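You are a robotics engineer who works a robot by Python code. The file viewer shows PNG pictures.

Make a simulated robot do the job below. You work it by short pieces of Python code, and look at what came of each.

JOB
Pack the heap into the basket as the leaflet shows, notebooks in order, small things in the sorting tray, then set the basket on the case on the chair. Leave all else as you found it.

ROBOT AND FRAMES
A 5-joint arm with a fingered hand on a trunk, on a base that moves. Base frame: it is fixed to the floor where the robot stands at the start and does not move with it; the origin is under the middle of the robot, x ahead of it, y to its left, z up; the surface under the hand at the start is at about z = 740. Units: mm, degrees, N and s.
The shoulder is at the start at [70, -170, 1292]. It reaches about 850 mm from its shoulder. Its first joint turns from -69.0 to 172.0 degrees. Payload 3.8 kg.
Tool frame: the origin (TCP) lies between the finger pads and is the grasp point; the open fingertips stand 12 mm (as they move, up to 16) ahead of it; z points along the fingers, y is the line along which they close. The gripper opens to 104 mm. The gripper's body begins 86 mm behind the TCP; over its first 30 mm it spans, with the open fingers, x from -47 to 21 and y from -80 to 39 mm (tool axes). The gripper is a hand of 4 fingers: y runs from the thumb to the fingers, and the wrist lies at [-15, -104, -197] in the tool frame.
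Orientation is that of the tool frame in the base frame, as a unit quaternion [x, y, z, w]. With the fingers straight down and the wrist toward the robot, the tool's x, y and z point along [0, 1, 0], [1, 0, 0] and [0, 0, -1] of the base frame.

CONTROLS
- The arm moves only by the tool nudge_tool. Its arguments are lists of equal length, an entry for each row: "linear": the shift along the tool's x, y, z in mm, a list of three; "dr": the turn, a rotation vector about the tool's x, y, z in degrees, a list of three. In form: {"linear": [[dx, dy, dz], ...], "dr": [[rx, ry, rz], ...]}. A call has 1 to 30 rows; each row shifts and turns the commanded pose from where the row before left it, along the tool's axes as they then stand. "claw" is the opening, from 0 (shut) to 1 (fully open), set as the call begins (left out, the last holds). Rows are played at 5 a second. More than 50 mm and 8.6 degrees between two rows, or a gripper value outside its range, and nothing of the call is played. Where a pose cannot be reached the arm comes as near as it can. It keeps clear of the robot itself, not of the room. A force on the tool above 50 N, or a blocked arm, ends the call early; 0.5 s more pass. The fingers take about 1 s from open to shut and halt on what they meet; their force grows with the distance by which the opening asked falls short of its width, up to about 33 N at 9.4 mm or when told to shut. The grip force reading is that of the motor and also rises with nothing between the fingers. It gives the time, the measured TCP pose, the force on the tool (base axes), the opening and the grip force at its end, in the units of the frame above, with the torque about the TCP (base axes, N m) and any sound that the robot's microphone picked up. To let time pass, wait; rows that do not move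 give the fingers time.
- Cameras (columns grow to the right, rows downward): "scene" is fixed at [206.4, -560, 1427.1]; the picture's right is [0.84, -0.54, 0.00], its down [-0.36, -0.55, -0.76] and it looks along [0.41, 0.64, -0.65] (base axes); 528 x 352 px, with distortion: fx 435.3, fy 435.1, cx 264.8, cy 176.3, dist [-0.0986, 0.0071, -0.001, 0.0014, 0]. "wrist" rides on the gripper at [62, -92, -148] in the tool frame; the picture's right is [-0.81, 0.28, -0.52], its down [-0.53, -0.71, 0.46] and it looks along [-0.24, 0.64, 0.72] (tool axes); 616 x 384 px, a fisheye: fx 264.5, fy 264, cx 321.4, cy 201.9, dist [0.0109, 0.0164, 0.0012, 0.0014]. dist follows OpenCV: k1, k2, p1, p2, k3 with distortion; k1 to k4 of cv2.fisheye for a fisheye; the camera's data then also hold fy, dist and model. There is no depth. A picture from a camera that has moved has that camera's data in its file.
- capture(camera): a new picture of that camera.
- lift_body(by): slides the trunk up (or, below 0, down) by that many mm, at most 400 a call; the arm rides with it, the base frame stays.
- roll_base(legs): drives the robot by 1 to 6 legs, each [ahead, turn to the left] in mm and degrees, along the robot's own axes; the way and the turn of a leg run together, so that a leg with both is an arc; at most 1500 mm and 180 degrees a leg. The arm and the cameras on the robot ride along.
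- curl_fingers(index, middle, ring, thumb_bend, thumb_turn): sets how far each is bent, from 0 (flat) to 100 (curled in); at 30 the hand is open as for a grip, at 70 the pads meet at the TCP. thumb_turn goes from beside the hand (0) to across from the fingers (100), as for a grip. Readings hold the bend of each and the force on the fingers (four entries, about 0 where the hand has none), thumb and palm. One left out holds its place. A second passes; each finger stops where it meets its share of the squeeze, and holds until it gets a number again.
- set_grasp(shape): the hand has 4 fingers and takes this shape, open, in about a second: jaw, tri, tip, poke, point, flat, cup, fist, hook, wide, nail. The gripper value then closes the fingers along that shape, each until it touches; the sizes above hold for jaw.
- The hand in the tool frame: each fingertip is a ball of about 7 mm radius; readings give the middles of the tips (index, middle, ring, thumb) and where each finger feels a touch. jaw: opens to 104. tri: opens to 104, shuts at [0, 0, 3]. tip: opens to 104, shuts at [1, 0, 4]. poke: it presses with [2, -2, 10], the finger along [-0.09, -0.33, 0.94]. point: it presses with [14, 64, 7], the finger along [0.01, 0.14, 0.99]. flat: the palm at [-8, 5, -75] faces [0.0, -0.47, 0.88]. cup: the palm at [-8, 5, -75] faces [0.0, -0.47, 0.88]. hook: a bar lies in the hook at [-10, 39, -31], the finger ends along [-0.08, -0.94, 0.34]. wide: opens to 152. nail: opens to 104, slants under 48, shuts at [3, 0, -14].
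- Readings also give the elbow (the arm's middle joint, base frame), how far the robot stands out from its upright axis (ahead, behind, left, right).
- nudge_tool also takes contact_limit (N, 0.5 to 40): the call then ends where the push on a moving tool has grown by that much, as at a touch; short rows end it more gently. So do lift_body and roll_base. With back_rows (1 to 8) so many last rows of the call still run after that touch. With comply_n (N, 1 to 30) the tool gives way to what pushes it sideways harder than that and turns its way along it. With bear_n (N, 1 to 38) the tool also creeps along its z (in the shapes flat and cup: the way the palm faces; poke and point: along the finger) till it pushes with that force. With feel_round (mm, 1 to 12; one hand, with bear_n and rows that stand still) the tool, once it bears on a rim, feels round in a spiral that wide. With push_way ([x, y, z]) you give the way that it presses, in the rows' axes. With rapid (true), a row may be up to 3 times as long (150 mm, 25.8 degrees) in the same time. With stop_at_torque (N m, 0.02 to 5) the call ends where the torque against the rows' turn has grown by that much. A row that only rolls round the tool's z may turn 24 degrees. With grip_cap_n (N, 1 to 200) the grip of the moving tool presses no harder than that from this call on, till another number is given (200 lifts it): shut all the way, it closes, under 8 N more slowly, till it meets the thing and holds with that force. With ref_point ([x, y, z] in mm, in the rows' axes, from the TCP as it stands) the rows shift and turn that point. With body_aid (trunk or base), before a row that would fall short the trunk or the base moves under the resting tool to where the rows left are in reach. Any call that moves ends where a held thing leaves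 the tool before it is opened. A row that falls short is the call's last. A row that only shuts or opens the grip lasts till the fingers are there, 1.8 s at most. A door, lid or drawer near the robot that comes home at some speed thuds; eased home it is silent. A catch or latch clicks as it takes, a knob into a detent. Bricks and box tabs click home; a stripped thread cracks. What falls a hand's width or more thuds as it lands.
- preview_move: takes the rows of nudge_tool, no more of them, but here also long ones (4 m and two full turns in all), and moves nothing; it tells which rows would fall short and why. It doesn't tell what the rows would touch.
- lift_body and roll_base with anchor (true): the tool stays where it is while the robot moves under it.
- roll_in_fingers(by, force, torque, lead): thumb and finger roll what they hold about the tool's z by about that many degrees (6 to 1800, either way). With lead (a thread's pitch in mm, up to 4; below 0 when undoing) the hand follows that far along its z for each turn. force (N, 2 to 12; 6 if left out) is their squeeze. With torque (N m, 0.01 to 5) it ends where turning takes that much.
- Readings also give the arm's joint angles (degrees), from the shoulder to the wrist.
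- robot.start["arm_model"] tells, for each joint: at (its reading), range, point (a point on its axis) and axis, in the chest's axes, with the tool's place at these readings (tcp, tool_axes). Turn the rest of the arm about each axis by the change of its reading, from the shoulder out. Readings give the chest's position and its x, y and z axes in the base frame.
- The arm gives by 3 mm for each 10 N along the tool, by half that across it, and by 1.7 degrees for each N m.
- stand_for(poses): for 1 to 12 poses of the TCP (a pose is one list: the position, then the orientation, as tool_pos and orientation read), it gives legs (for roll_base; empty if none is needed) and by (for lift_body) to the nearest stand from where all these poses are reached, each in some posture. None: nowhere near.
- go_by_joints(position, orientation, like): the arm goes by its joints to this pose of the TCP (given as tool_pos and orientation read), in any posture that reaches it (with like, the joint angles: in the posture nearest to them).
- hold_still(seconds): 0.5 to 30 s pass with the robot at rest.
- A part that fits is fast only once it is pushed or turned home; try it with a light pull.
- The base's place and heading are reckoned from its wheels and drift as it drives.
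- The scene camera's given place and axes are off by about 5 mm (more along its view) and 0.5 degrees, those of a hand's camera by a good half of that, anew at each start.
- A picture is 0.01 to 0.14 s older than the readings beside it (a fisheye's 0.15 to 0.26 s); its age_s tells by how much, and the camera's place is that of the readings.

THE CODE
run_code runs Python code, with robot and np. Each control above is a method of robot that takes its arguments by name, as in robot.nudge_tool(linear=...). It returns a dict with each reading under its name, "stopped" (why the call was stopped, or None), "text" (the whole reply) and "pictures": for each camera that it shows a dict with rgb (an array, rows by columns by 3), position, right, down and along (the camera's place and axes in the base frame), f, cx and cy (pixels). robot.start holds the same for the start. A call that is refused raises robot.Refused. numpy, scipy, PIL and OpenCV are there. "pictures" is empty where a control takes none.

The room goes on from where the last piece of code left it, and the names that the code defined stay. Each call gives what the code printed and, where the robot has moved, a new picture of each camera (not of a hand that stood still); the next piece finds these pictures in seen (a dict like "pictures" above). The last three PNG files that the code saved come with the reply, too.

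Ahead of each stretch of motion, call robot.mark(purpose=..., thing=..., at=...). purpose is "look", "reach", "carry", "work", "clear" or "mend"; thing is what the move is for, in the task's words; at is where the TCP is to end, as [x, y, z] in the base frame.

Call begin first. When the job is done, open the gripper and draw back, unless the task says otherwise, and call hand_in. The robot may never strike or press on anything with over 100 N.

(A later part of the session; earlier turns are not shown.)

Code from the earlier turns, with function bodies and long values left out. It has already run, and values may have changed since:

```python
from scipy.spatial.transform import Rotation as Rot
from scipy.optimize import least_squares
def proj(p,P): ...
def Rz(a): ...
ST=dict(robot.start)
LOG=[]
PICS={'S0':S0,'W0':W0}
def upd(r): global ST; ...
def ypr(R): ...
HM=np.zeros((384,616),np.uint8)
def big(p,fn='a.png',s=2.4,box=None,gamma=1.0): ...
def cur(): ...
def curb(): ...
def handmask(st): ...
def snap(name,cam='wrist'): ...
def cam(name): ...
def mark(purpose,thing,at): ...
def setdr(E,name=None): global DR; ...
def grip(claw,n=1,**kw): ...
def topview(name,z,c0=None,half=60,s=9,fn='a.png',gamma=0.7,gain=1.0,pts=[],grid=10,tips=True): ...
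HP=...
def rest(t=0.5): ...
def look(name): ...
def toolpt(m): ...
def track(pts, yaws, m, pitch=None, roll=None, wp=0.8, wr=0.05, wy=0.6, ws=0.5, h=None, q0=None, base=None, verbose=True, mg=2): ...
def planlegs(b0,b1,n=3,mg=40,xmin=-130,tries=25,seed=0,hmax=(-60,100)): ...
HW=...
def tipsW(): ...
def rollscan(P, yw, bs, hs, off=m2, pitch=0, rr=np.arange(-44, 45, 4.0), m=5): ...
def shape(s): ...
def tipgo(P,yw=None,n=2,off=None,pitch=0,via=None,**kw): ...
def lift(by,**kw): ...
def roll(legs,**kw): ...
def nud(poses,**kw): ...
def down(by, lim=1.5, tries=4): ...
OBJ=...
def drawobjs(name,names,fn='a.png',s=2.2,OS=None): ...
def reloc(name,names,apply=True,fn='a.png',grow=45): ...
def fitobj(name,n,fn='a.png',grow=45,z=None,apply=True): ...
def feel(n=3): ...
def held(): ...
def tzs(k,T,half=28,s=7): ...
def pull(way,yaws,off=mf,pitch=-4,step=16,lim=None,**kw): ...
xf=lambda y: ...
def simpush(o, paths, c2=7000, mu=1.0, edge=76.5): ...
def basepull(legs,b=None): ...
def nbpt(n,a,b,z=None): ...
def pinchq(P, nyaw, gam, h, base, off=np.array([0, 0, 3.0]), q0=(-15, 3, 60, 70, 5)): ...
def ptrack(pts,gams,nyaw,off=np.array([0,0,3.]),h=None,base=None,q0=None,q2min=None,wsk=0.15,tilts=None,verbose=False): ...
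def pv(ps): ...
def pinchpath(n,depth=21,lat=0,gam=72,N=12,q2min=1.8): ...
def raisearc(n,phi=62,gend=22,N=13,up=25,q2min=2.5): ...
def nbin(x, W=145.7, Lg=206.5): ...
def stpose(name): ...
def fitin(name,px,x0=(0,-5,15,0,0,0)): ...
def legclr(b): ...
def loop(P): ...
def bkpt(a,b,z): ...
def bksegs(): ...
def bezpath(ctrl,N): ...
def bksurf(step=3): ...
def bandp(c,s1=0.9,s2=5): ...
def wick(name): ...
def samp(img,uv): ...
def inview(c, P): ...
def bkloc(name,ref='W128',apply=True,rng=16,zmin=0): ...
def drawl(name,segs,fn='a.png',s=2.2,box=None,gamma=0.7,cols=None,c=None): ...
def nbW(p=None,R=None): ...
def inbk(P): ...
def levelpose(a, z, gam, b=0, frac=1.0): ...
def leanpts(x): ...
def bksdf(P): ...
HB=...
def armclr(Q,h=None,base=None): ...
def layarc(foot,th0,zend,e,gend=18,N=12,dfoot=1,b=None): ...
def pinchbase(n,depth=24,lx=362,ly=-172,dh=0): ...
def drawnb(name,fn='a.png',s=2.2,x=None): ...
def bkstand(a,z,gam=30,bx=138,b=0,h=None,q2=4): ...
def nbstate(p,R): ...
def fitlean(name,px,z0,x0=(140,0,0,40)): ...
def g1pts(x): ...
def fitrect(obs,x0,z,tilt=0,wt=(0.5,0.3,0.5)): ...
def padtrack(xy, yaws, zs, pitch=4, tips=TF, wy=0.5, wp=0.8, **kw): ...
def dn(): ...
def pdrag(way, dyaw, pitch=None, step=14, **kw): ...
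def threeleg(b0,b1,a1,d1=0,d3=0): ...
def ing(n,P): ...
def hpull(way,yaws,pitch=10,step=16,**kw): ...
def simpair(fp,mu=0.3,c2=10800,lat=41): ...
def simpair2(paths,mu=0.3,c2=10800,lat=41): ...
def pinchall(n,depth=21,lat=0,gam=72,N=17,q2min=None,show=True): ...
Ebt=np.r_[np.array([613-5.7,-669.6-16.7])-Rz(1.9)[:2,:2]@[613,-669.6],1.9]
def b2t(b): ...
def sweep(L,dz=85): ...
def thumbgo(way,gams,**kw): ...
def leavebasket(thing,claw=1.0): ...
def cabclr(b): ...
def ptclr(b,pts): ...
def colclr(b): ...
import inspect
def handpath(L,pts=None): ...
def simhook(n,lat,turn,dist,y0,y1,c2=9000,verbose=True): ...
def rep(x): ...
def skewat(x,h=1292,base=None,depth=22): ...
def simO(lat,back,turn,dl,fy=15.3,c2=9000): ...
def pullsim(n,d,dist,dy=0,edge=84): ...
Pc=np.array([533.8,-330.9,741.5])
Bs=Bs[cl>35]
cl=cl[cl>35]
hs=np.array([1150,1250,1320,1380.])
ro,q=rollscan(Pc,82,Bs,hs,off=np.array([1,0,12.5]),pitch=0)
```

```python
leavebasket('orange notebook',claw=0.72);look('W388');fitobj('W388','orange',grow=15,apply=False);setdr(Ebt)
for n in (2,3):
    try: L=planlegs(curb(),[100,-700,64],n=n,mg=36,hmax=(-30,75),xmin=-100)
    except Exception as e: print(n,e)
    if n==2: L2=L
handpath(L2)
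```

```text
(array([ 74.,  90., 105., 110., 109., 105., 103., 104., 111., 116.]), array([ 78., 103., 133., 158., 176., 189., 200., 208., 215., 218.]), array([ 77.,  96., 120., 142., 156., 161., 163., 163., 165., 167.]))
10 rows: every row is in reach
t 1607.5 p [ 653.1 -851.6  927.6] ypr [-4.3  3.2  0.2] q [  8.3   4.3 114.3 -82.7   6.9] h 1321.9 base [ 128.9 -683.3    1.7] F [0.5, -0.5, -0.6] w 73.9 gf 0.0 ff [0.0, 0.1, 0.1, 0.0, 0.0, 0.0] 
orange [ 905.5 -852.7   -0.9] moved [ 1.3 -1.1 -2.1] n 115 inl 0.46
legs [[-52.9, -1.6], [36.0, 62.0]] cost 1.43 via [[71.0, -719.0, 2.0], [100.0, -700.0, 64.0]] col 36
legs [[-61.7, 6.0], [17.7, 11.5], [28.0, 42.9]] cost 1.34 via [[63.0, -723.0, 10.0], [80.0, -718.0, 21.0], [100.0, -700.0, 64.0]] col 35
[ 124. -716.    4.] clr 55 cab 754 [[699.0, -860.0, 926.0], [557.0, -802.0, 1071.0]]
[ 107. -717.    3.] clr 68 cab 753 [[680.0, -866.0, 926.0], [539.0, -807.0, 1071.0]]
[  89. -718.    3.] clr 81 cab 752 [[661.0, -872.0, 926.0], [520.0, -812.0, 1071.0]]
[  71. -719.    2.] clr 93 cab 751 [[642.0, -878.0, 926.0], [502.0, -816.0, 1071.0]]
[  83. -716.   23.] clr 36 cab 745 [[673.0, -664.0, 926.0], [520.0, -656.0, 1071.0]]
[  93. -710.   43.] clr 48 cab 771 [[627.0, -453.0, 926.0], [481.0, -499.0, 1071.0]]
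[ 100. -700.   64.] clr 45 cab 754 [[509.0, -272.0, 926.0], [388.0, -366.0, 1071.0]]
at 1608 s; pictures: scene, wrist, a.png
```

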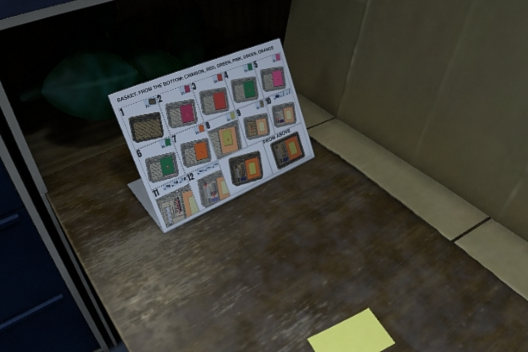

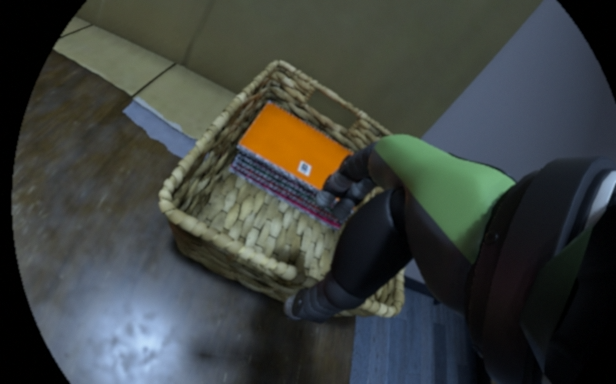

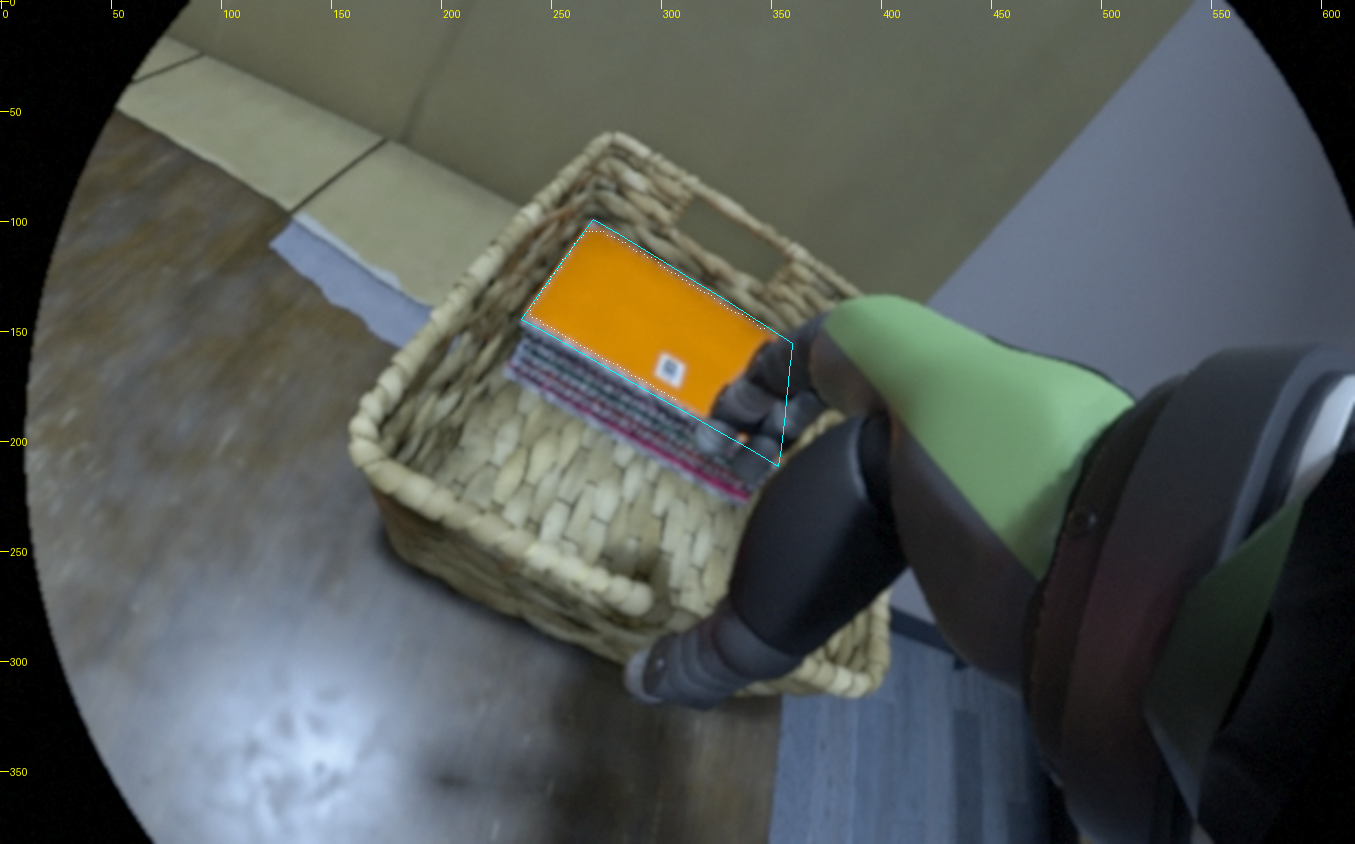

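```python
mark('reach','yellow card',[534,-331,753])
roll([[-55,-1.6],[36,62]]);shape('tip');look('W389');print(curb(),ST['fingertips']);reloc('W389',['card'],fn='a.png',apply=False)
drawobjs('W389',['card'],'b.png')
```

```text
t 1611.6 p [ 499.8 -321.6  926.2] ypr [57.1  2.9 -0. ] q [  8.5   4.2 114.1 -82.8   6.4] h 1321.9 base [  98.2 -699.6   62.7] F [0.0, 0.4, 0.4] w 73.9 gf 0.1 ff [0.0, 0.0, 0.0, 0.0, 0.1, 0.0] 
t 1612.5 p [ 499.7 -321.5  926.2] ypr [57.1  2.9 -0. ] q [  8.5   4.2 114.1 -82.8   6.5] h 1321.9 base [  98.3 -699.6   62.7] F [-0.1, 0.2, -0.1] w 97.4 gf 0.1 ff [0.0, 0.0, 0.0, 0.0, 0.0, 0.0] 
[  98.4 -699.7   62.7] [[0.3, 58.9, 1.2], [-8.9, -3.3, -46.8], [-24.5, -6.8, -54.9], [0.2, -58.8, 2.5]]
reloc shift [ 1.1 12.1  0.7] at [ 529.9 -334.6] inliers {'card': 62} 0.48
at 1613 s; pictures: scene, wrist, a.png, b.png
```

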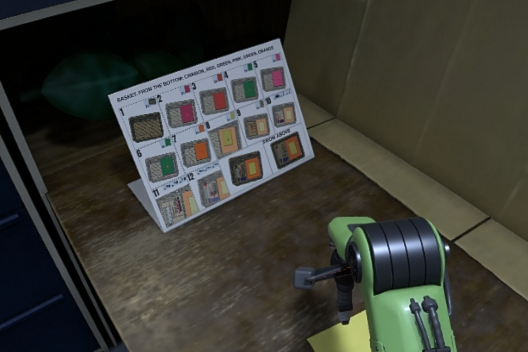

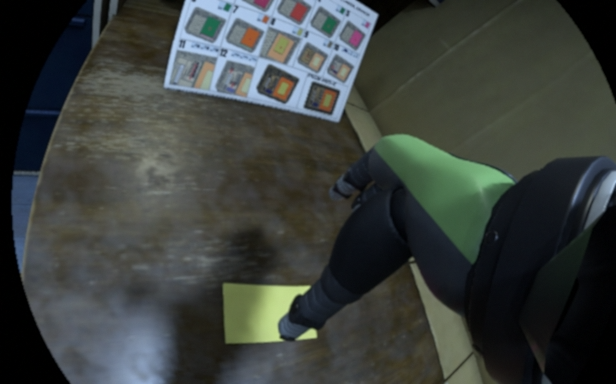

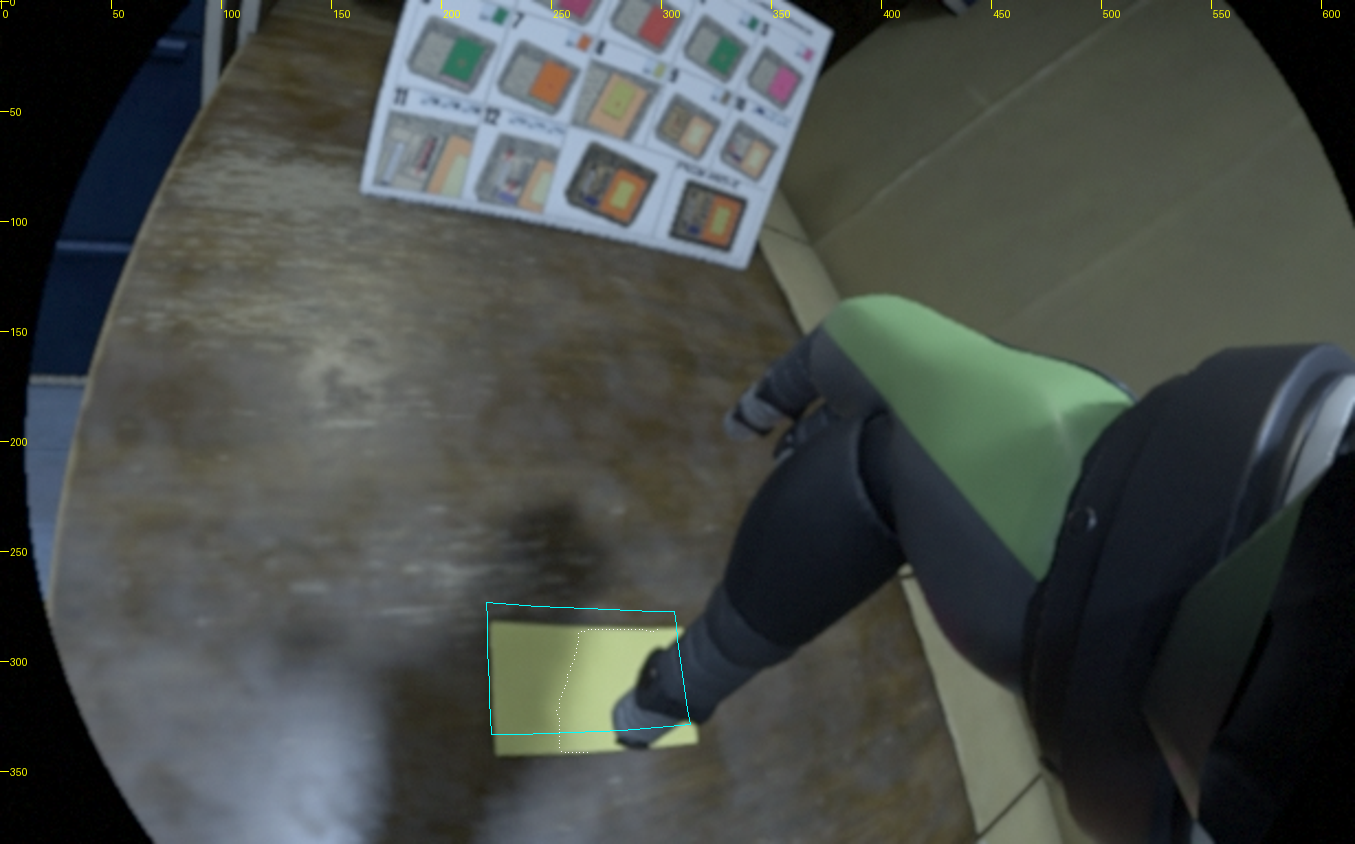

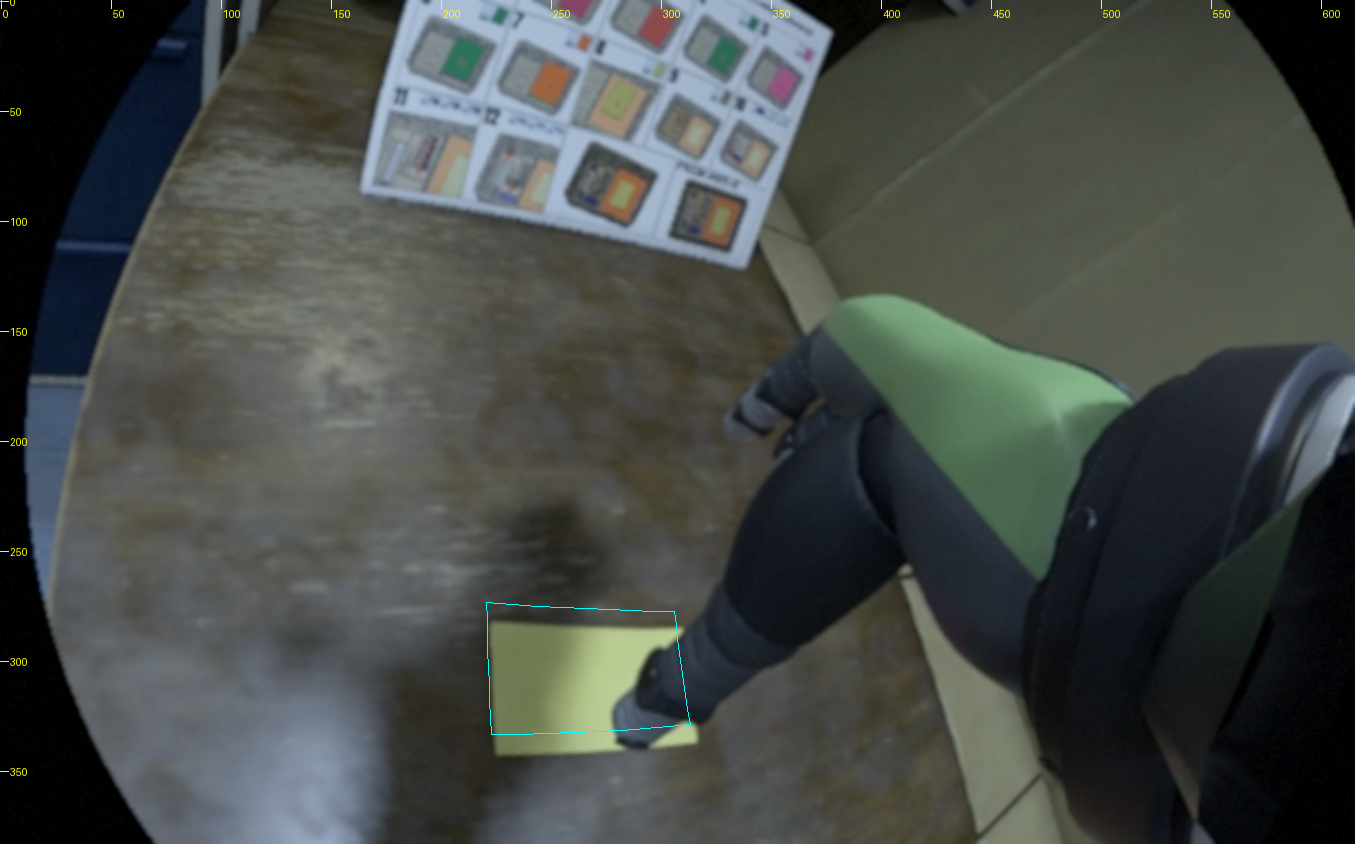

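```python
CC=np.array([(-63.5,38.5),(-63.5,-38.5),(63.5,-38.5),(63.5,38.5)])
def cardpts(x): return np.c_[CC,np.zeros(4)]@Rz(x[2]).T+[x[0],x[1],x[3]]
def fitcard(name,px,z=742.8,x0=None,wz=1.0):
    c=cam(name);px=np.array(px,float);ok=np.isfinite(px[:,0]);x0=OBJ['card'][:3] if x0 is None else x0
    r=least_squares(lambda x:np.r_[(proj(c,cardpts(x))-px)[ok].ravel(),(x[3]-z)*wz],list(x0)+[z]);print('card',r.x.round(1),r.fun.round(1));OBJ['card'][:3]=list(r.x[:3]);return r.x
x=fitcard('W389',[(222.5,282),(225,343.5),(317,337.5),(310.5,285.5)])
mt=np.array([0.5,0,12.0]);tg=np.r_[x[:2],766];P0=toolpt(mt);way,s=bezpath([P0,(P0+tg)/2+[10,0,0],tg+[0,0,40],tg],8);e=ypr(cur()[1])
ps,Q=track(way,e[0]+(x[2]+89-e[0])*s,mt,pitch=e[1]*(1-s),roll=-19*s,wr=0.02,wy=0.8,wp=1.0);pv(ps)
```

```text
card [ 535.4 -343.5   -6.3  743.4] [ 0.9  0.3  0.8 -0.4 -0.9 -0.  -1.4  0.4  0.6]
   0 q [  8.   4. 113. -81.   4.] ypr [59.3  2.9 -1.9] err 0.02
   3 q [  5.   6. 103. -69.  -9.] ypr [ 69.9   1.5 -11.5] err 0.0
   6 q [  3.   5.  92. -53. -23.] ypr [ 80.7  -0.  -20. ] err 0.03
   7 q [  2.   5.  90. -50. -26.] ypr [ 83.2   0.2 -22. ] err 0.02
8 rows: every row is in reach
at 1613 s; pictures: scene, wrist
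```

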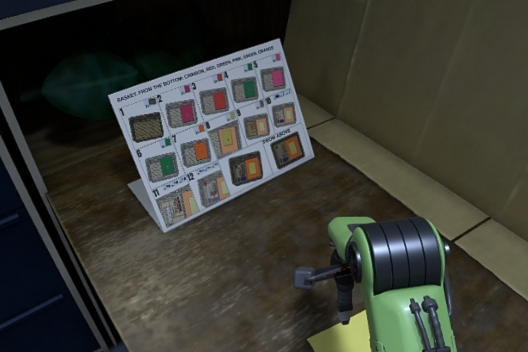

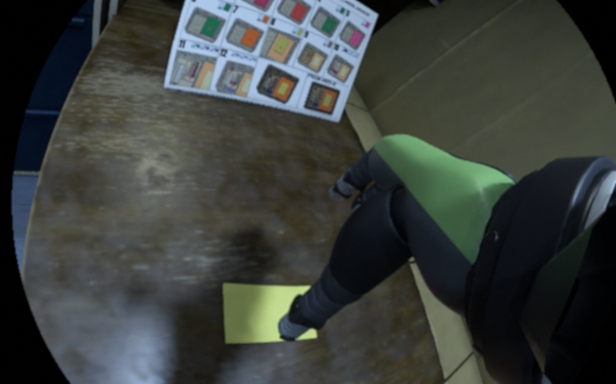

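```python
ps,Q=track(way,e[0]+(x[2]+86.5-e[0])*s,mt,pitch=e[1]*(1-s),roll=-19*s,wr=0.02,wy=0.8,wp=1.0,verbose=False)
nud(ps,claw=0.66);look('W390');print(ST['fingertips'],tipsW().round(1));big(PICS['W390'],'a.png',s=3.2,box=(130,100,470,384),gamma=0.7)
topview('W390',742.8,c0=OBJ['card'][:2],half=90,s=5.5,fn='b.png')
```

```text
t 1615.1 p [ 533.1 -343.2  778. ] ypr [ 80.6   0.2 -20. ] q [  2.4   5.5  90.1 -51.2 -22.7] h 1321.9 base [  98.3 -699.8   62.7] F [0.1, 0.6, -0.1] w 73.6 gf 0.0 ff [0.0, 0.0, 0.0, 0.0, 0.1, 0.0] 
[[0.1, 41.6, 4.3], [-8.9, -3.3, -46.8], [-25.8, -7.0, -55.7], [-0.6, -41.5, 4.4]] [[ 541.2 -302.3  774.4]
 [ 524.9 -345.5  825.2]
 [ 537.  -351.3  839.3]
 [ 528.1 -384.4  774. ]]
tips [ 541.2 -302.3  774.4] [ 528.1 -384.4  774. ] mid [ 534.7 -343.4  774.2]
at 1616 s; pictures: scene, wrist, a.png, b.png
```

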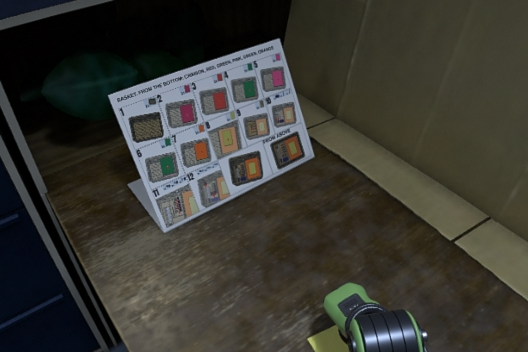

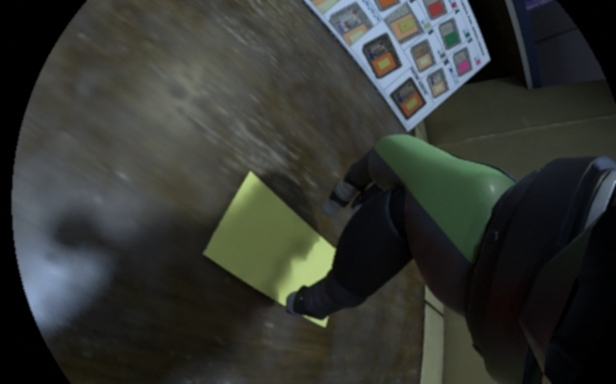

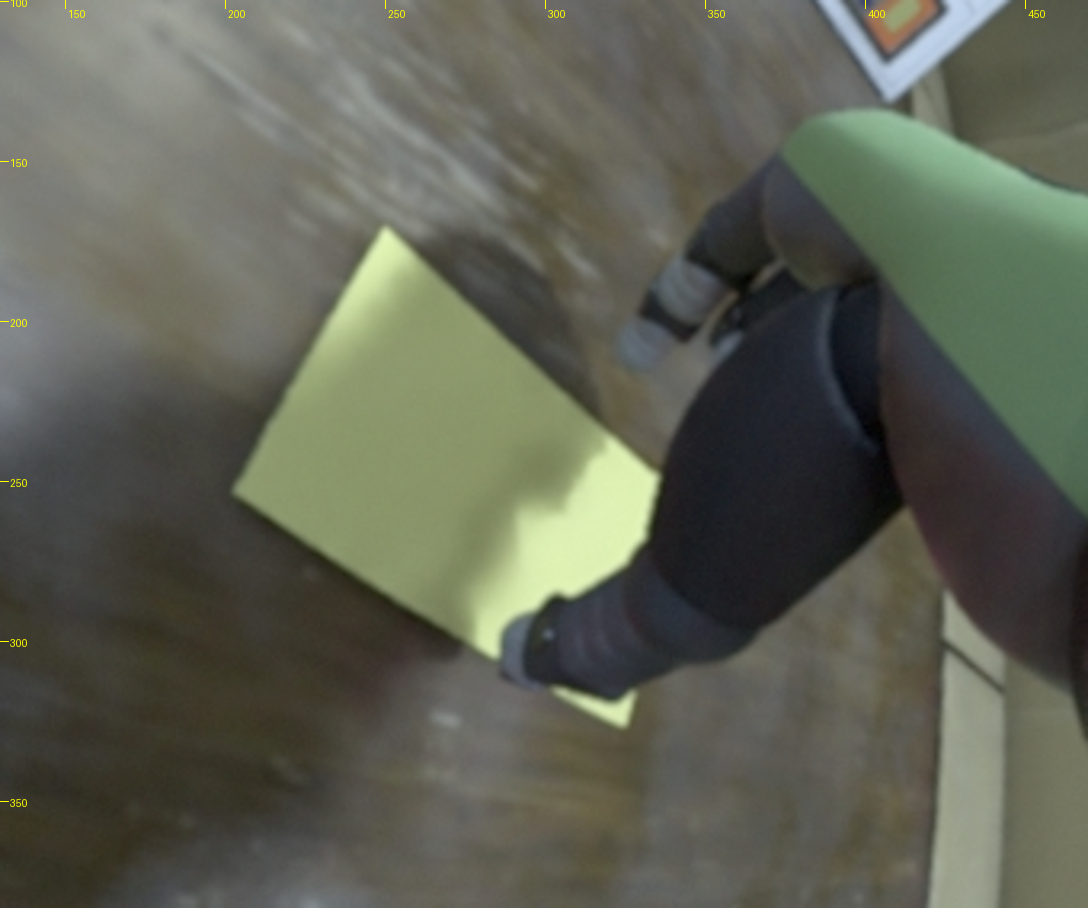

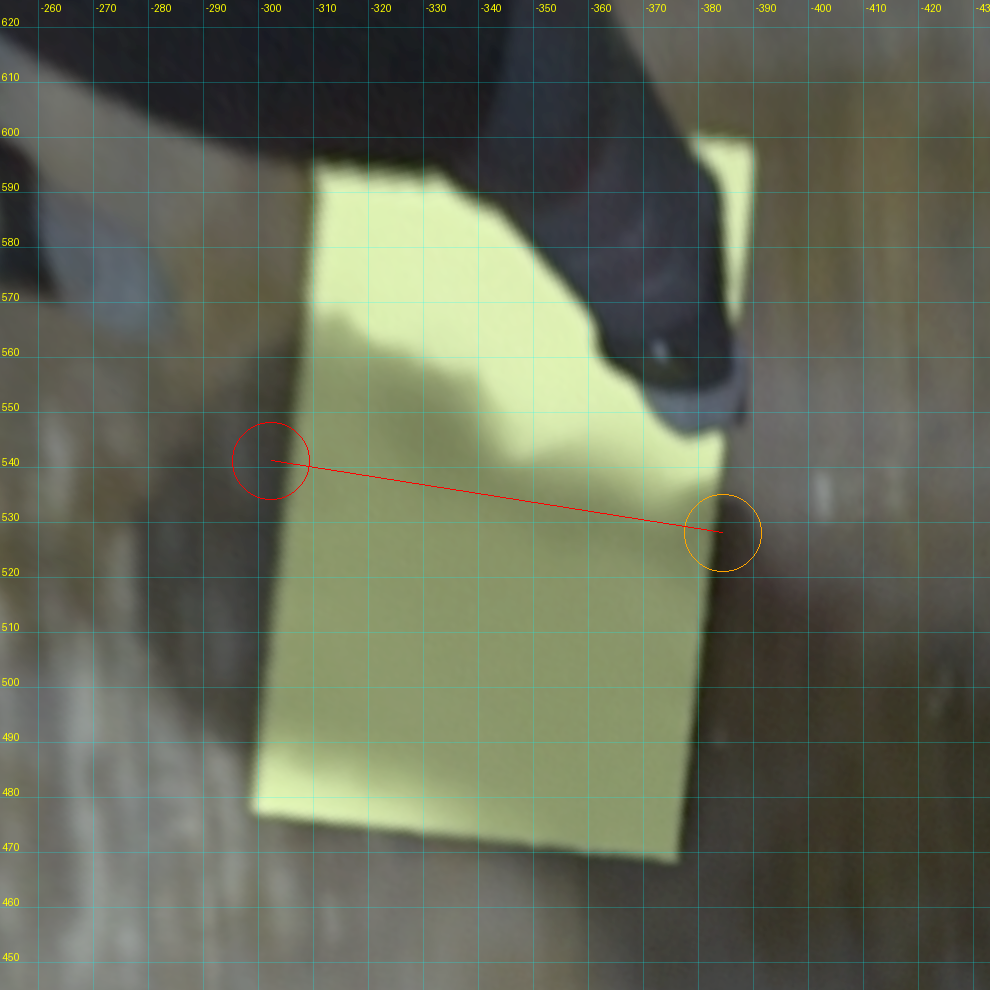

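```python
x=fitcard('W390',[(250.3,170),(202,253.3),(325.3,327),(np.nan,np.nan)])
T=tipsW();m=(T[0]+T[3])/2;tipgo(toolpt(mt)+np.r_[x[:2]-m[:2],756.0-m[2]],n=3,off=mt);rest();print(tipsW()[[0,3]].round(1))
t=down(-9);rest();print(t,tipsW()[[0,3]].round(1),ST['finger forces'],ST['touch'],[ing('card',t).round(1) for t in tipsW()[[0,3]]])
```

```text
card [ 535.8 -344.9   -6.4  743.9] [-0.3  0.   1.   0.3 -1.8 -0.3  1.1]
t 1616.5 p [ 534.1 -344.9  759.6] ypr [ 80.4  -0.1 -19.6] q [  2.9   5.4  86.2 -48.3 -22.6] h 1321.9 base [  98.4 -699.6   62.7] F [0.2, -0.3, -0.7] w 73.6 gf 0.2 ff [0.0, 0.0, 0.0, 0.0, 0.0, 0.1] 
[[ 542.3 -304.2  755.7]
 [ 529.2 -386.3  756.1]]
t 1618.0 p [ 533.1 -344.2  752.8] ypr [ 80.4  -0.  -19.6] q [  2.9   5.4  86.2 -48.1 -22.7] h 1314.0 base [  96.8 -699.    62.7] F [-1.0, 0.5, 1.4] w 73.6 gf 0.1 ff [1.1, 0.0, 0.1, 0.0, 0.0, 0.1] 
    ['touch: [[1.9, 39.2, 9.3], -, -, -]']
False [[ 541.  -307.4  749.4]
 [ 528.5 -382.6  748.9]] [2.0, 0.1, 0.1, 0.0, 2.0, 0.0] [[2.3, 37.2, 9.9], None, None, [1.8, -37.2, 9.3]] [array([ 1. , 37.9]), array([ -3.1, -38.3])]
at 1619 s; pictures: scene, wrist
```

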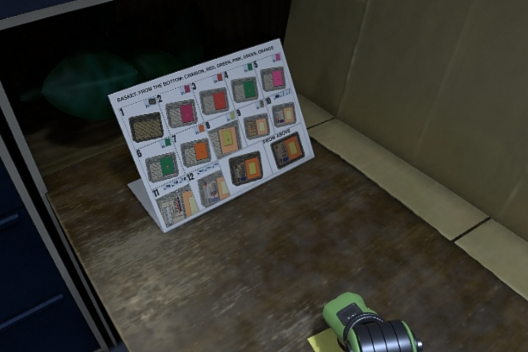

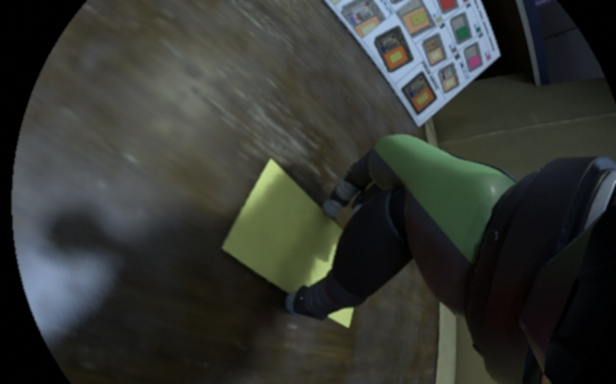

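```python
snap('W391');big(PICS['W391'],'a.png',s=7,box=(210,150,380,335),gamma=0.55)
for r in LOG[-7:]: print(r['clock'],r.get('gripper_width'),r.get('bend'),r.get('fingertips',[0]*4)[0],r.get('fingertips',[0]*4)[3],r.get('finger forces'),r.get('touch'),r.get('mean force'))
topview('W391',742.8,c0=OBJ['card'][:2],half=70,s=7,fn='b.png')
```

```text
1613.2 103.9 [30.0, 93.0, 95.0, 30.0, 97.0] [0.3, 58.9, 1.2] [0.2, -58.8, 2.5] [0.0, 0.0, 0.1, 0.0, 0.1, 0.0] None [-0.45, 0.35, -0.08]
1615.1 73.6 [43.0, 93.0, 95.0, 41.0, 100.0] [0.1, 41.6, 4.3] [-0.6, -41.5, 4.4] [0.0, 0.0, 0.0, 0.0, 0.1, 0.0] None None
1615.6 73.6 [43.0, 93.0, 95.0, 41.0, 100.0] [0.1, 41.6, 4.3] [-0.6, -41.5, 4.4] [0.0, 0.0, 0.1, 0.1, 0.1, 0.1] None [0.11, 0.08, 0.02]
1616.5 73.6 [43.0, 93.0, 95.0, 41.0, 100.0] [0.1, 41.6, 4.3] [-0.6, -41.5, 4.4] [0.0, 0.0, 0.0, 0.0, 0.0, 0.1] None None
1617.0 73.6 [43.0, 93.0, 95.0, 41.0, 100.0] [0.1, 41.6, 4.3] [-0.6, -41.5, 4.4] [0.1, 0.0, 0.0, 0.0, 0.0, 0.1] None [0.04, 0.19, -0.3]
1618.0 73.6 [43.0, 93.0, 95.0, 41.0, 100.0] [0.1, 41.6, 4.3] [-0.6, -41.5, 4.4] [1.1, 0.0, 0.1, 0.0, 0.0, 0.1] [[1.9, 39.2, 9.3], None, None, None] None
1618.5 65.5 [46.0, 94.0, 96.0, 43.0, 100.0] [-0.4, 37.4, 3.9] [-0.4, -38.9, 4.4] [2.0, 0.1, 0.1, 0.0, 2.0, 0.0] [[2.3, 37.2, 9.9], None, None, [1.8, -37.2, 9.3]] [0.4, 0.4, 1.25]
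tips [ 541.  -307.4  749.4] [ 528.5 -382.6  748.9] mid [ 534.7 -345.   749.1]
at 1619 s; pictures: a.png, b.png
```

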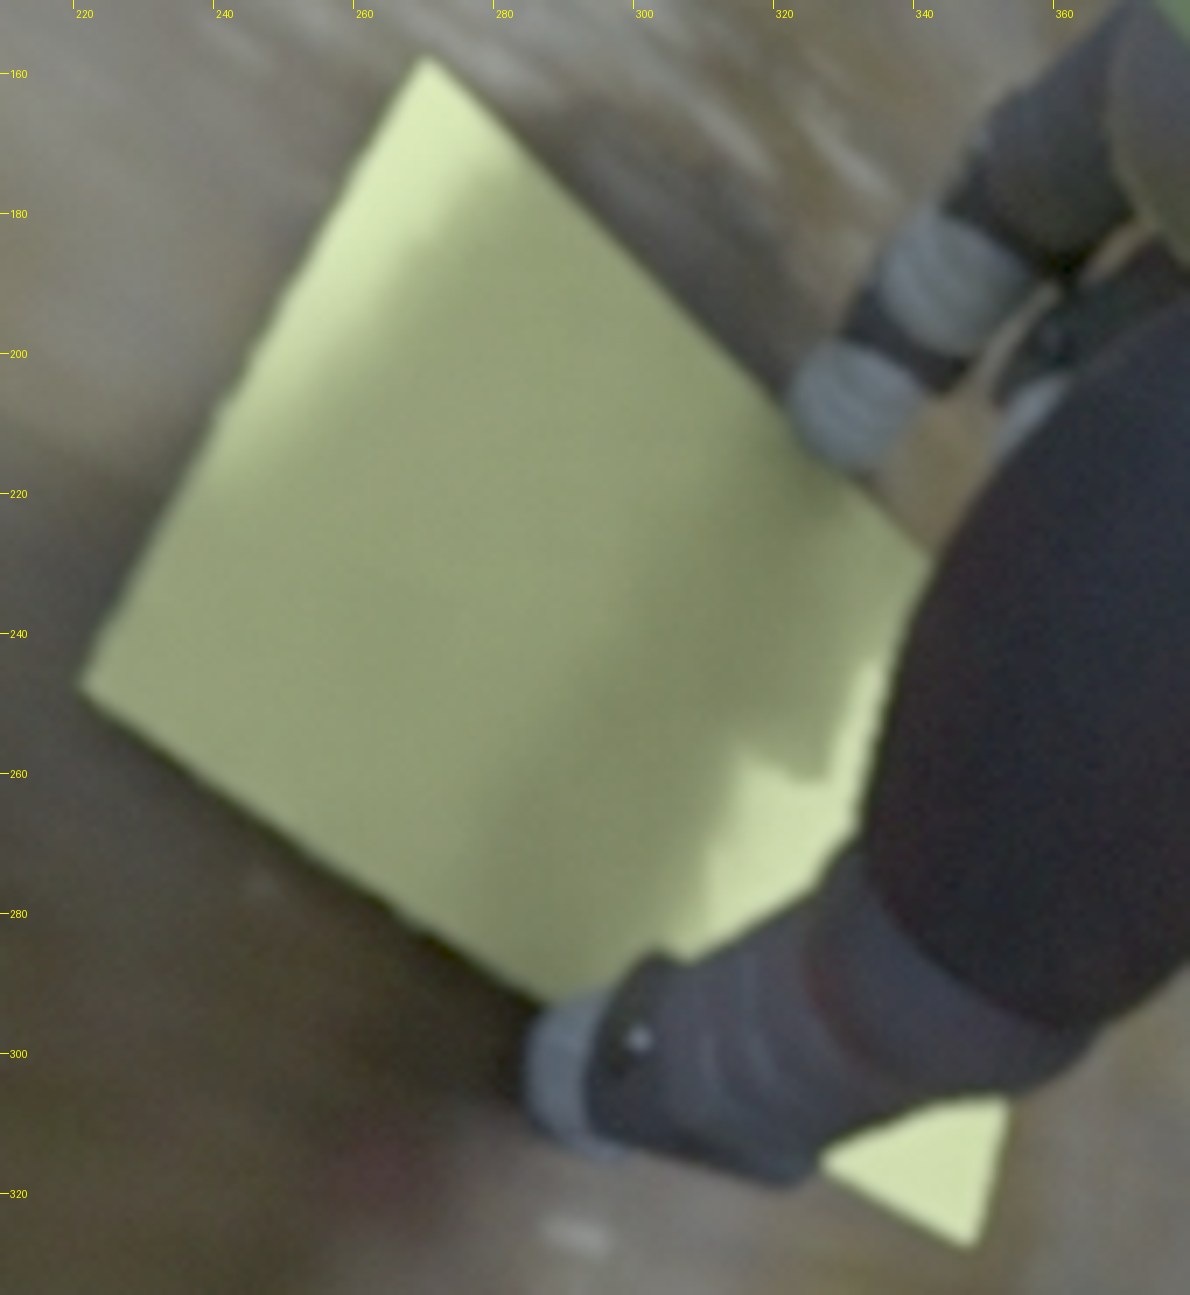

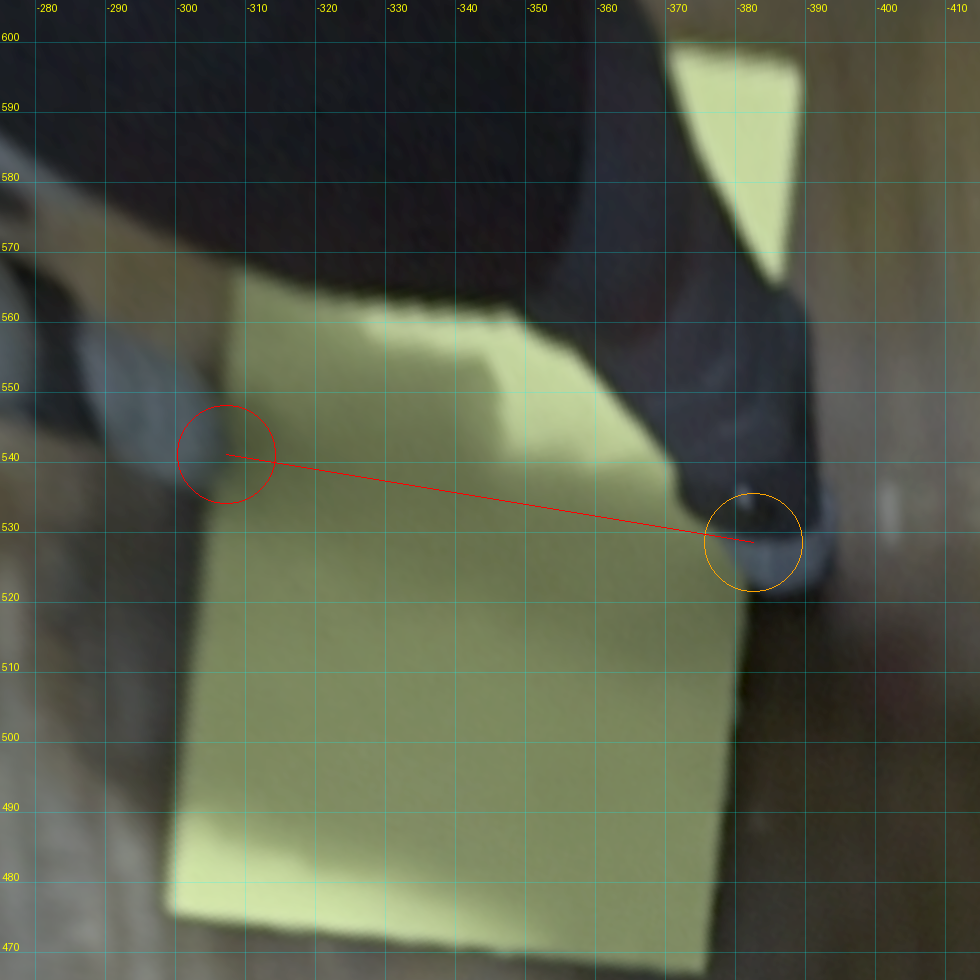

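```python
r=grip(0.42,n=8,grip_cap_n=5,bear_n=2);look('W392');print(ST['fingertips'],ST['touch'],ST['finger forces'],ST['gripper_width'],tipsW()[[0,3]].round(1),[ing('card',t).round(1) for t in tipsW()[[0,3]]])
big(PICS['W392'],'a.png',s=6,box=(210,150,380,335),gamma=0.55)
```

```text
t 1620.3 p [ 532.4 -345.2  754.1] ypr [ 80.4  -0.  -19.7] q [  2.8   5.4  86.3 -48.2 -22.7] h 1314.1 base [  96.7 -699.    62.7] F [-0.6, 0.6, 3.1] w 55.9 gf 4.9 ff [2.9, 0.0, 0.0, 0.0, 2.1, 0.0] 
    ['mean force: [0.59, 0.32, 2.94]', 'touch: [[0.1, 36.6, 10.6], -, -, [0.5, -36.4, 10.9]]']
[[0.1, 35.0, 4.5], [-9.6, -2.3, -57.6], [-25.3, -4.9, -64.0], [-0.5, -34.7, 3.2]] [[-0.4, 37.2, 11.5], None, None, [-0.3, -37.1, 11.7]] [3.0, 0.0, 0.0, 0.1, 2.1, 0.0] 55.9 [[ 539.6 -310.9  749.8]
 [ 528.1 -379.7  751.3]] [array([ 0. , 34.2]), array([ -3.7, -35.4])]
at 1621 s; pictures: scene, wrist, a.png
```

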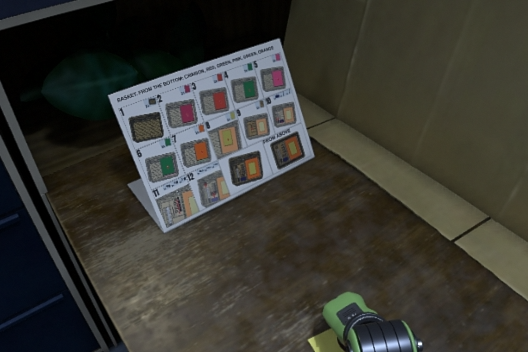

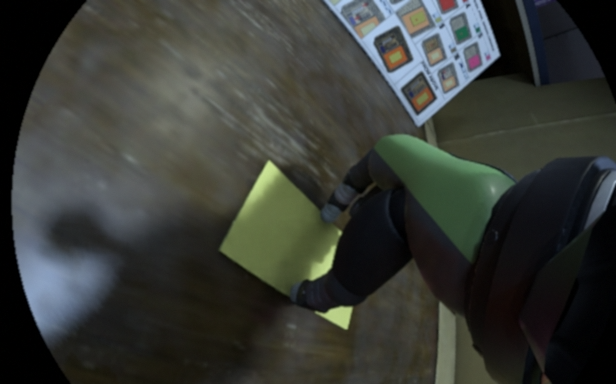

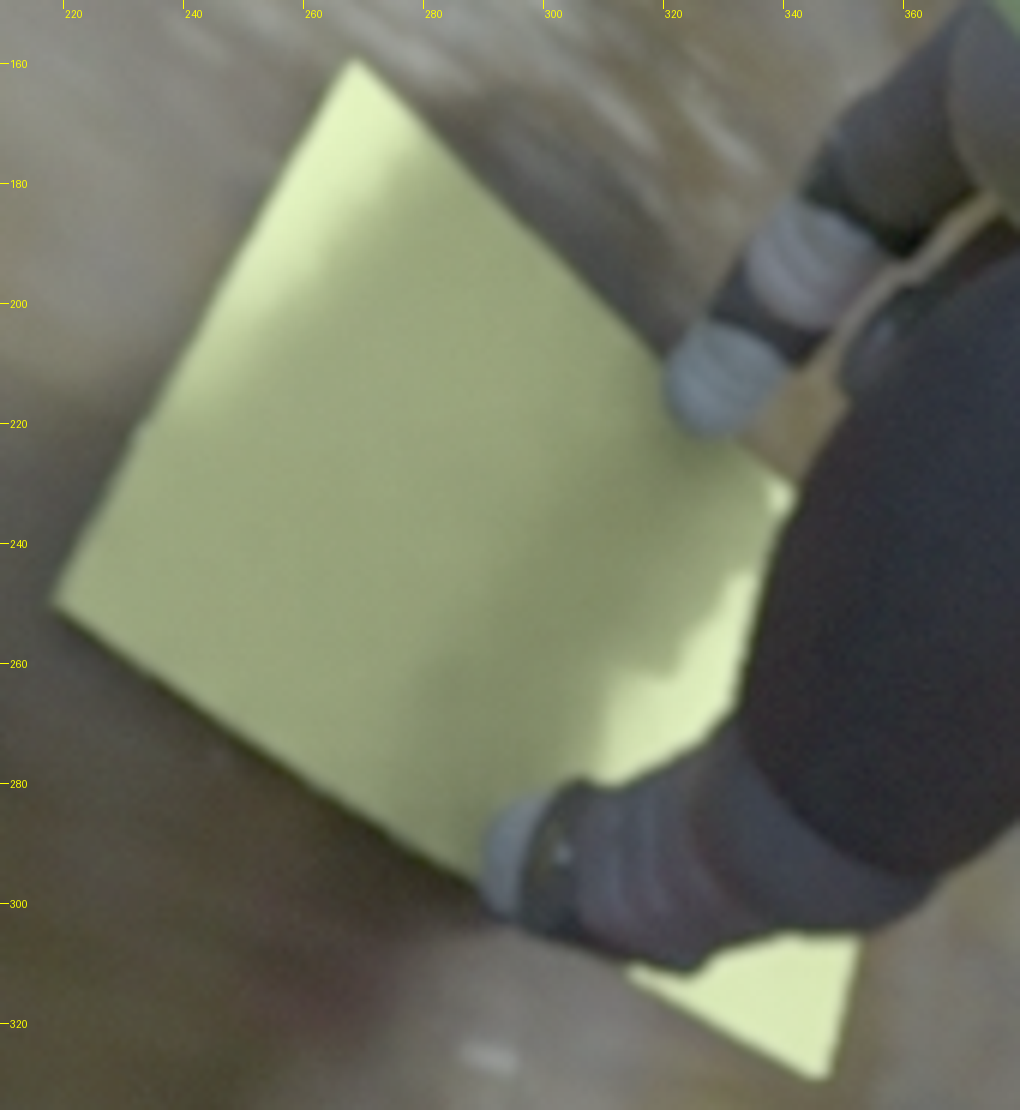

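```python
mark('carry','yellow card',[904,-868,820])
lift(25,contact_limit=10);look('W393');print(ST['fingertips'],ST['touch'],ST['finger forces'],ST['gripper_width'],ST['mean force'])
big(PICS['W393'],'a.png',s=4.5,box=(170,120,420,360),gamma=0.55)
```

```text
t 1622.3 p [ 533.4 -345.8  761.3] ypr [ 80.5  -0.3 -19.6] q [  2.7   5.4  86.7 -48.6 -22.7] h 1320.6 base [  99.5 -699.6   62.7] F [0.1, 0.4, -0.3] w 38.2 gf 4.8 ff [0.0, 0.0, 0.1, 0.0, 0.0, 0.0] STOP the held thing left the tool; the commanded pose is now the measured one
Traceback (most recent call last):
  File "code752", line 2, in <module>
    lift(25,contact_limit=10);look('W393');print(ST['fingertips'],ST['touch'],ST['finger forces'],ST['gripper_width'],ST['mean force'])
    ~~~~^^^^^^^^^^^^^^^^^^^^^
  File "code334", line 9, in lift
    r=upd(robot.lift_body(by=float(round(by,1)),**kw));show(r);return guard(r,kw)
                                                                      ~~~~~^^^^^^
  File "code334", line 4, in guard
    if s and not ('as much as was asked' in s and 'contact_limit' in kw): raise Stop(s)
                                                                          ^^^^^^^^^^^^^
Stop: the held thing left the tool; the commanded pose is now the measured one
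at 1622 s; pictures: scene, wrist
```

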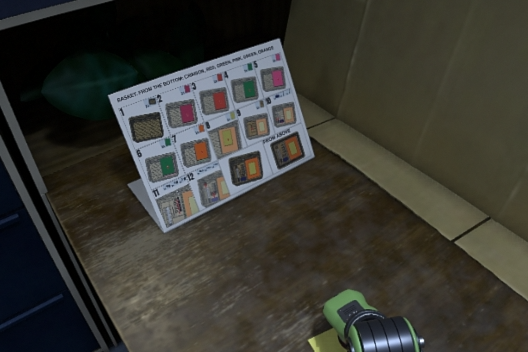

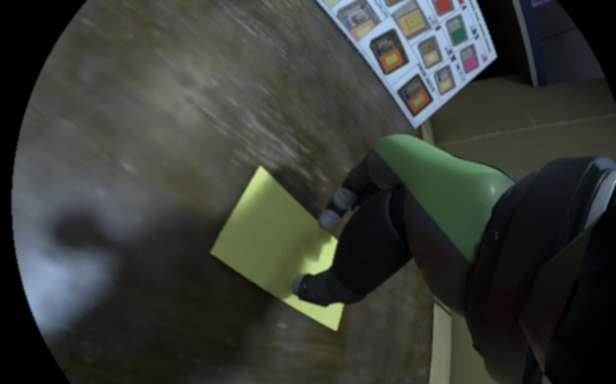

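```python
mark('mend','yellow card',[534,-345,750])
shape('nail');print(ST['fingertips'],ST['bend'])
grip(0.74,n=4);rest();print(ST['gripper_width'],ST['fingertips'],ST['bend'],tipsW()[[0,3]].round(1),ST['finger forces']);snap('W393');big(PICS['W393'],'a.png',s=4.5,box=(170,120,420,360),gamma=0.55)
print(sorted({(r['gripper_width'],r['fingertips'][0][1],r['fingertips'][0][2],r['fingertips'][3][1],r['fingertips'][3][2],tuple(r['bend'])) for r in LOG if 'fingertips' in r and r['shape']=='nail' and 30<r['gripper_width']<90}))
```

```text
t 1623.2 p [ 533.3 -345.8  761.4] ypr [ 80.5  -0.3 -19.6] q [  2.7   5.4  86.6 -48.6 -22.7] h 1320.8 base [  99.2 -699.7   62.7] F [0.2, 0.9, -0.4] w 97.9 gf 0.1 ff [0.0, 0.0, 0.1, 0.0, 0.0, 0.0] 
[[-0.7, 57.1, 3.5], [-9.3, -4.1, -47.0], [-24.7, -6.8, -54.9], [-0.5, -58.4, 2.2]] [31.0, 93.0, 95.0, 33.0, 99.0]
t 1625.0 p [ 533.3 -345.8  761.4] ypr [ 80.5  -0.3 -19.6] q [  2.7   5.4  86.6 -48.6 -22.7] h 1320.7 base [  99.2 -699.7   62.7] F [-0.7, 0.0, -0.6] w 79.9 gf 0.0 ff [0.1, 0.1, 0.1, 0.1, 0.0, 0.0] 
    ['mean force: [0.03, -0.11, 0.25]']
79.9 [[0.0, 45.6, 4.3], [-9.3, -4.1, -47.0], [-24.7, -6.8, -54.9], [0.1, -45.8, 3.7]] [40.0, 93.0, 95.0, 39.0, 99.0] [[ 542.3 -301.   757.1]
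 [ 526.9 -391.1  758.1]] [0.0, 0.1, 0.0, 0.0, 0.1, 0.1]
[(30.6, 22.6, -13.9, -22.8, -14.9, (70.0, 93.0, 95.0, 50.0, 100.0)), (30.6, 22.6, -13.9, -22.6, -15.2, (70.0, 93.0, 95.0, 50.0, 100.0)), (30.7, 22.9, -13.9, -22.0, -16.2, (70.0, 93.0, 95.0, 50.0, 100.0)), (31.0, 22.5, -13.0, -24.7, -14.3, (70.0, 100.0, 100.0, 50.0, 100.0)), (31.0, 23.2, -14.6, -24.7, -14.3, (70.0, 100.0, 100.0, 50.0, 100.0)), (31.2, 18.5, -13.6, -21.1, -14.7, (72.0, 93.0, 95.0, 44.0, 100.0)), (31.2, 22.5, -13.0, -24.0, -15.0, (70.0, 100.0, 100.0, 50.0, 100.0)), (31.2, 22.7, -14.6, -23.8, -15.4, (70.0, 93.0, 95.0, 50.0, 100.0)), (31.3, 22.9, -13.9, -24.1, -15.0, (70.0, 93.0, 95.0, 50.0, 100.0)), (31.3, 22.9, -13.9, -22.9, -15.0, (70.0, 93.0, 95.0, 50.0, 100.0)), (31.4, 22.0, -13.5, -24.6, -15.1, (70.0, 100.0, 100.0, 50.0, 100.0)), (32.1, 23.1, -13.8, -24.1, -14.7, (70.0, 93.0, 95.0, 50.0, 100.0)), (32.2, 21.2, -14.1, -24.0, -15.0, (70.0, 100.0, 100.0, 50.0, 100.0)), (32.7, 23.5, -14.0, -23.8, -15.1, (69.0, 94.0, 95.0, 50.0, 100.0)), (33.9, 23.3, -14.6, -24.7, -14.4, (70.0, 93.0, 95.0, 48.0, 100.0)), (33.9, 23.5, -14.0, -24.7, -14.4, (69.0, 93.0, 95.0, 48.0, 100.0)), (33.9, 25.3, -13.1, -24.7, -14.4, (67.0, 93.0, 95.0, 48.0, 100.0)), (34.2, 23.5, -14.0, -24.7, -14.4, (69.0, 93.0, 95.0, 48.0, 100.0)), (34.2, 23.8, -14.7, -24.7, -14.4, (70.0, 93.0, 95.0, 48.0, 100.0)), (34.2, 25.3, -13.1, -24.7, -14.4, (67.0, 93.0, 95.0, 48.0, 100.0)), (34.3, 23.5, -14.0, -24.7, -14.4, (69.0, 93.0, 95.0, 48.0, 100.0)), (34.3, 23.5, -14.0, -24.7, -14.4, (70.0, 93.0, 95.0, 48.0, 100.0)), (34.3, 25.3, -13.1, -25.3, -15.3, (67.0, 93.0, 95.0, 48.0, 100.0)), (34.9, 21.1, -14.5, -21.5, -15.9, (71.0, 93.0, 95.0, 43.0, 100.0)), (35.8, 24.0, -14.6, -25.5, -14.6, (68.0, 93.0, 95.0, 46.0, 100.0)), (41.2, 28.2, -13.3, -24.1, -15.4,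 (64.0, 93.0, 95.0, 43.0, 100.0)), (43.2, 29.0, -14.8, -30.3, -14.7, (62.0, 93.0, 95.0, 41.0, 100.0)), (43.2, 29.0, -14.8, -30.3, -14.7, (62.0, 93.0, 96.0, 41.0, 100.0)), (44.8, 28.6, -14.0, -30.7, -14.3, (62.0, 93.0, 95.0, 40.0, 100.0)), (79.9, 45.6, 4.3, -45.8, 3.7, (40.0, 93.0, 95.0, 39.0, 99.0)), (89.6, 57.8, 2.4, -55.2, 3.0, (32.0, 94.0, 96.0, 35.0, 97.0))]
at 1626 s; pictures: scene, wrist, a.png
```

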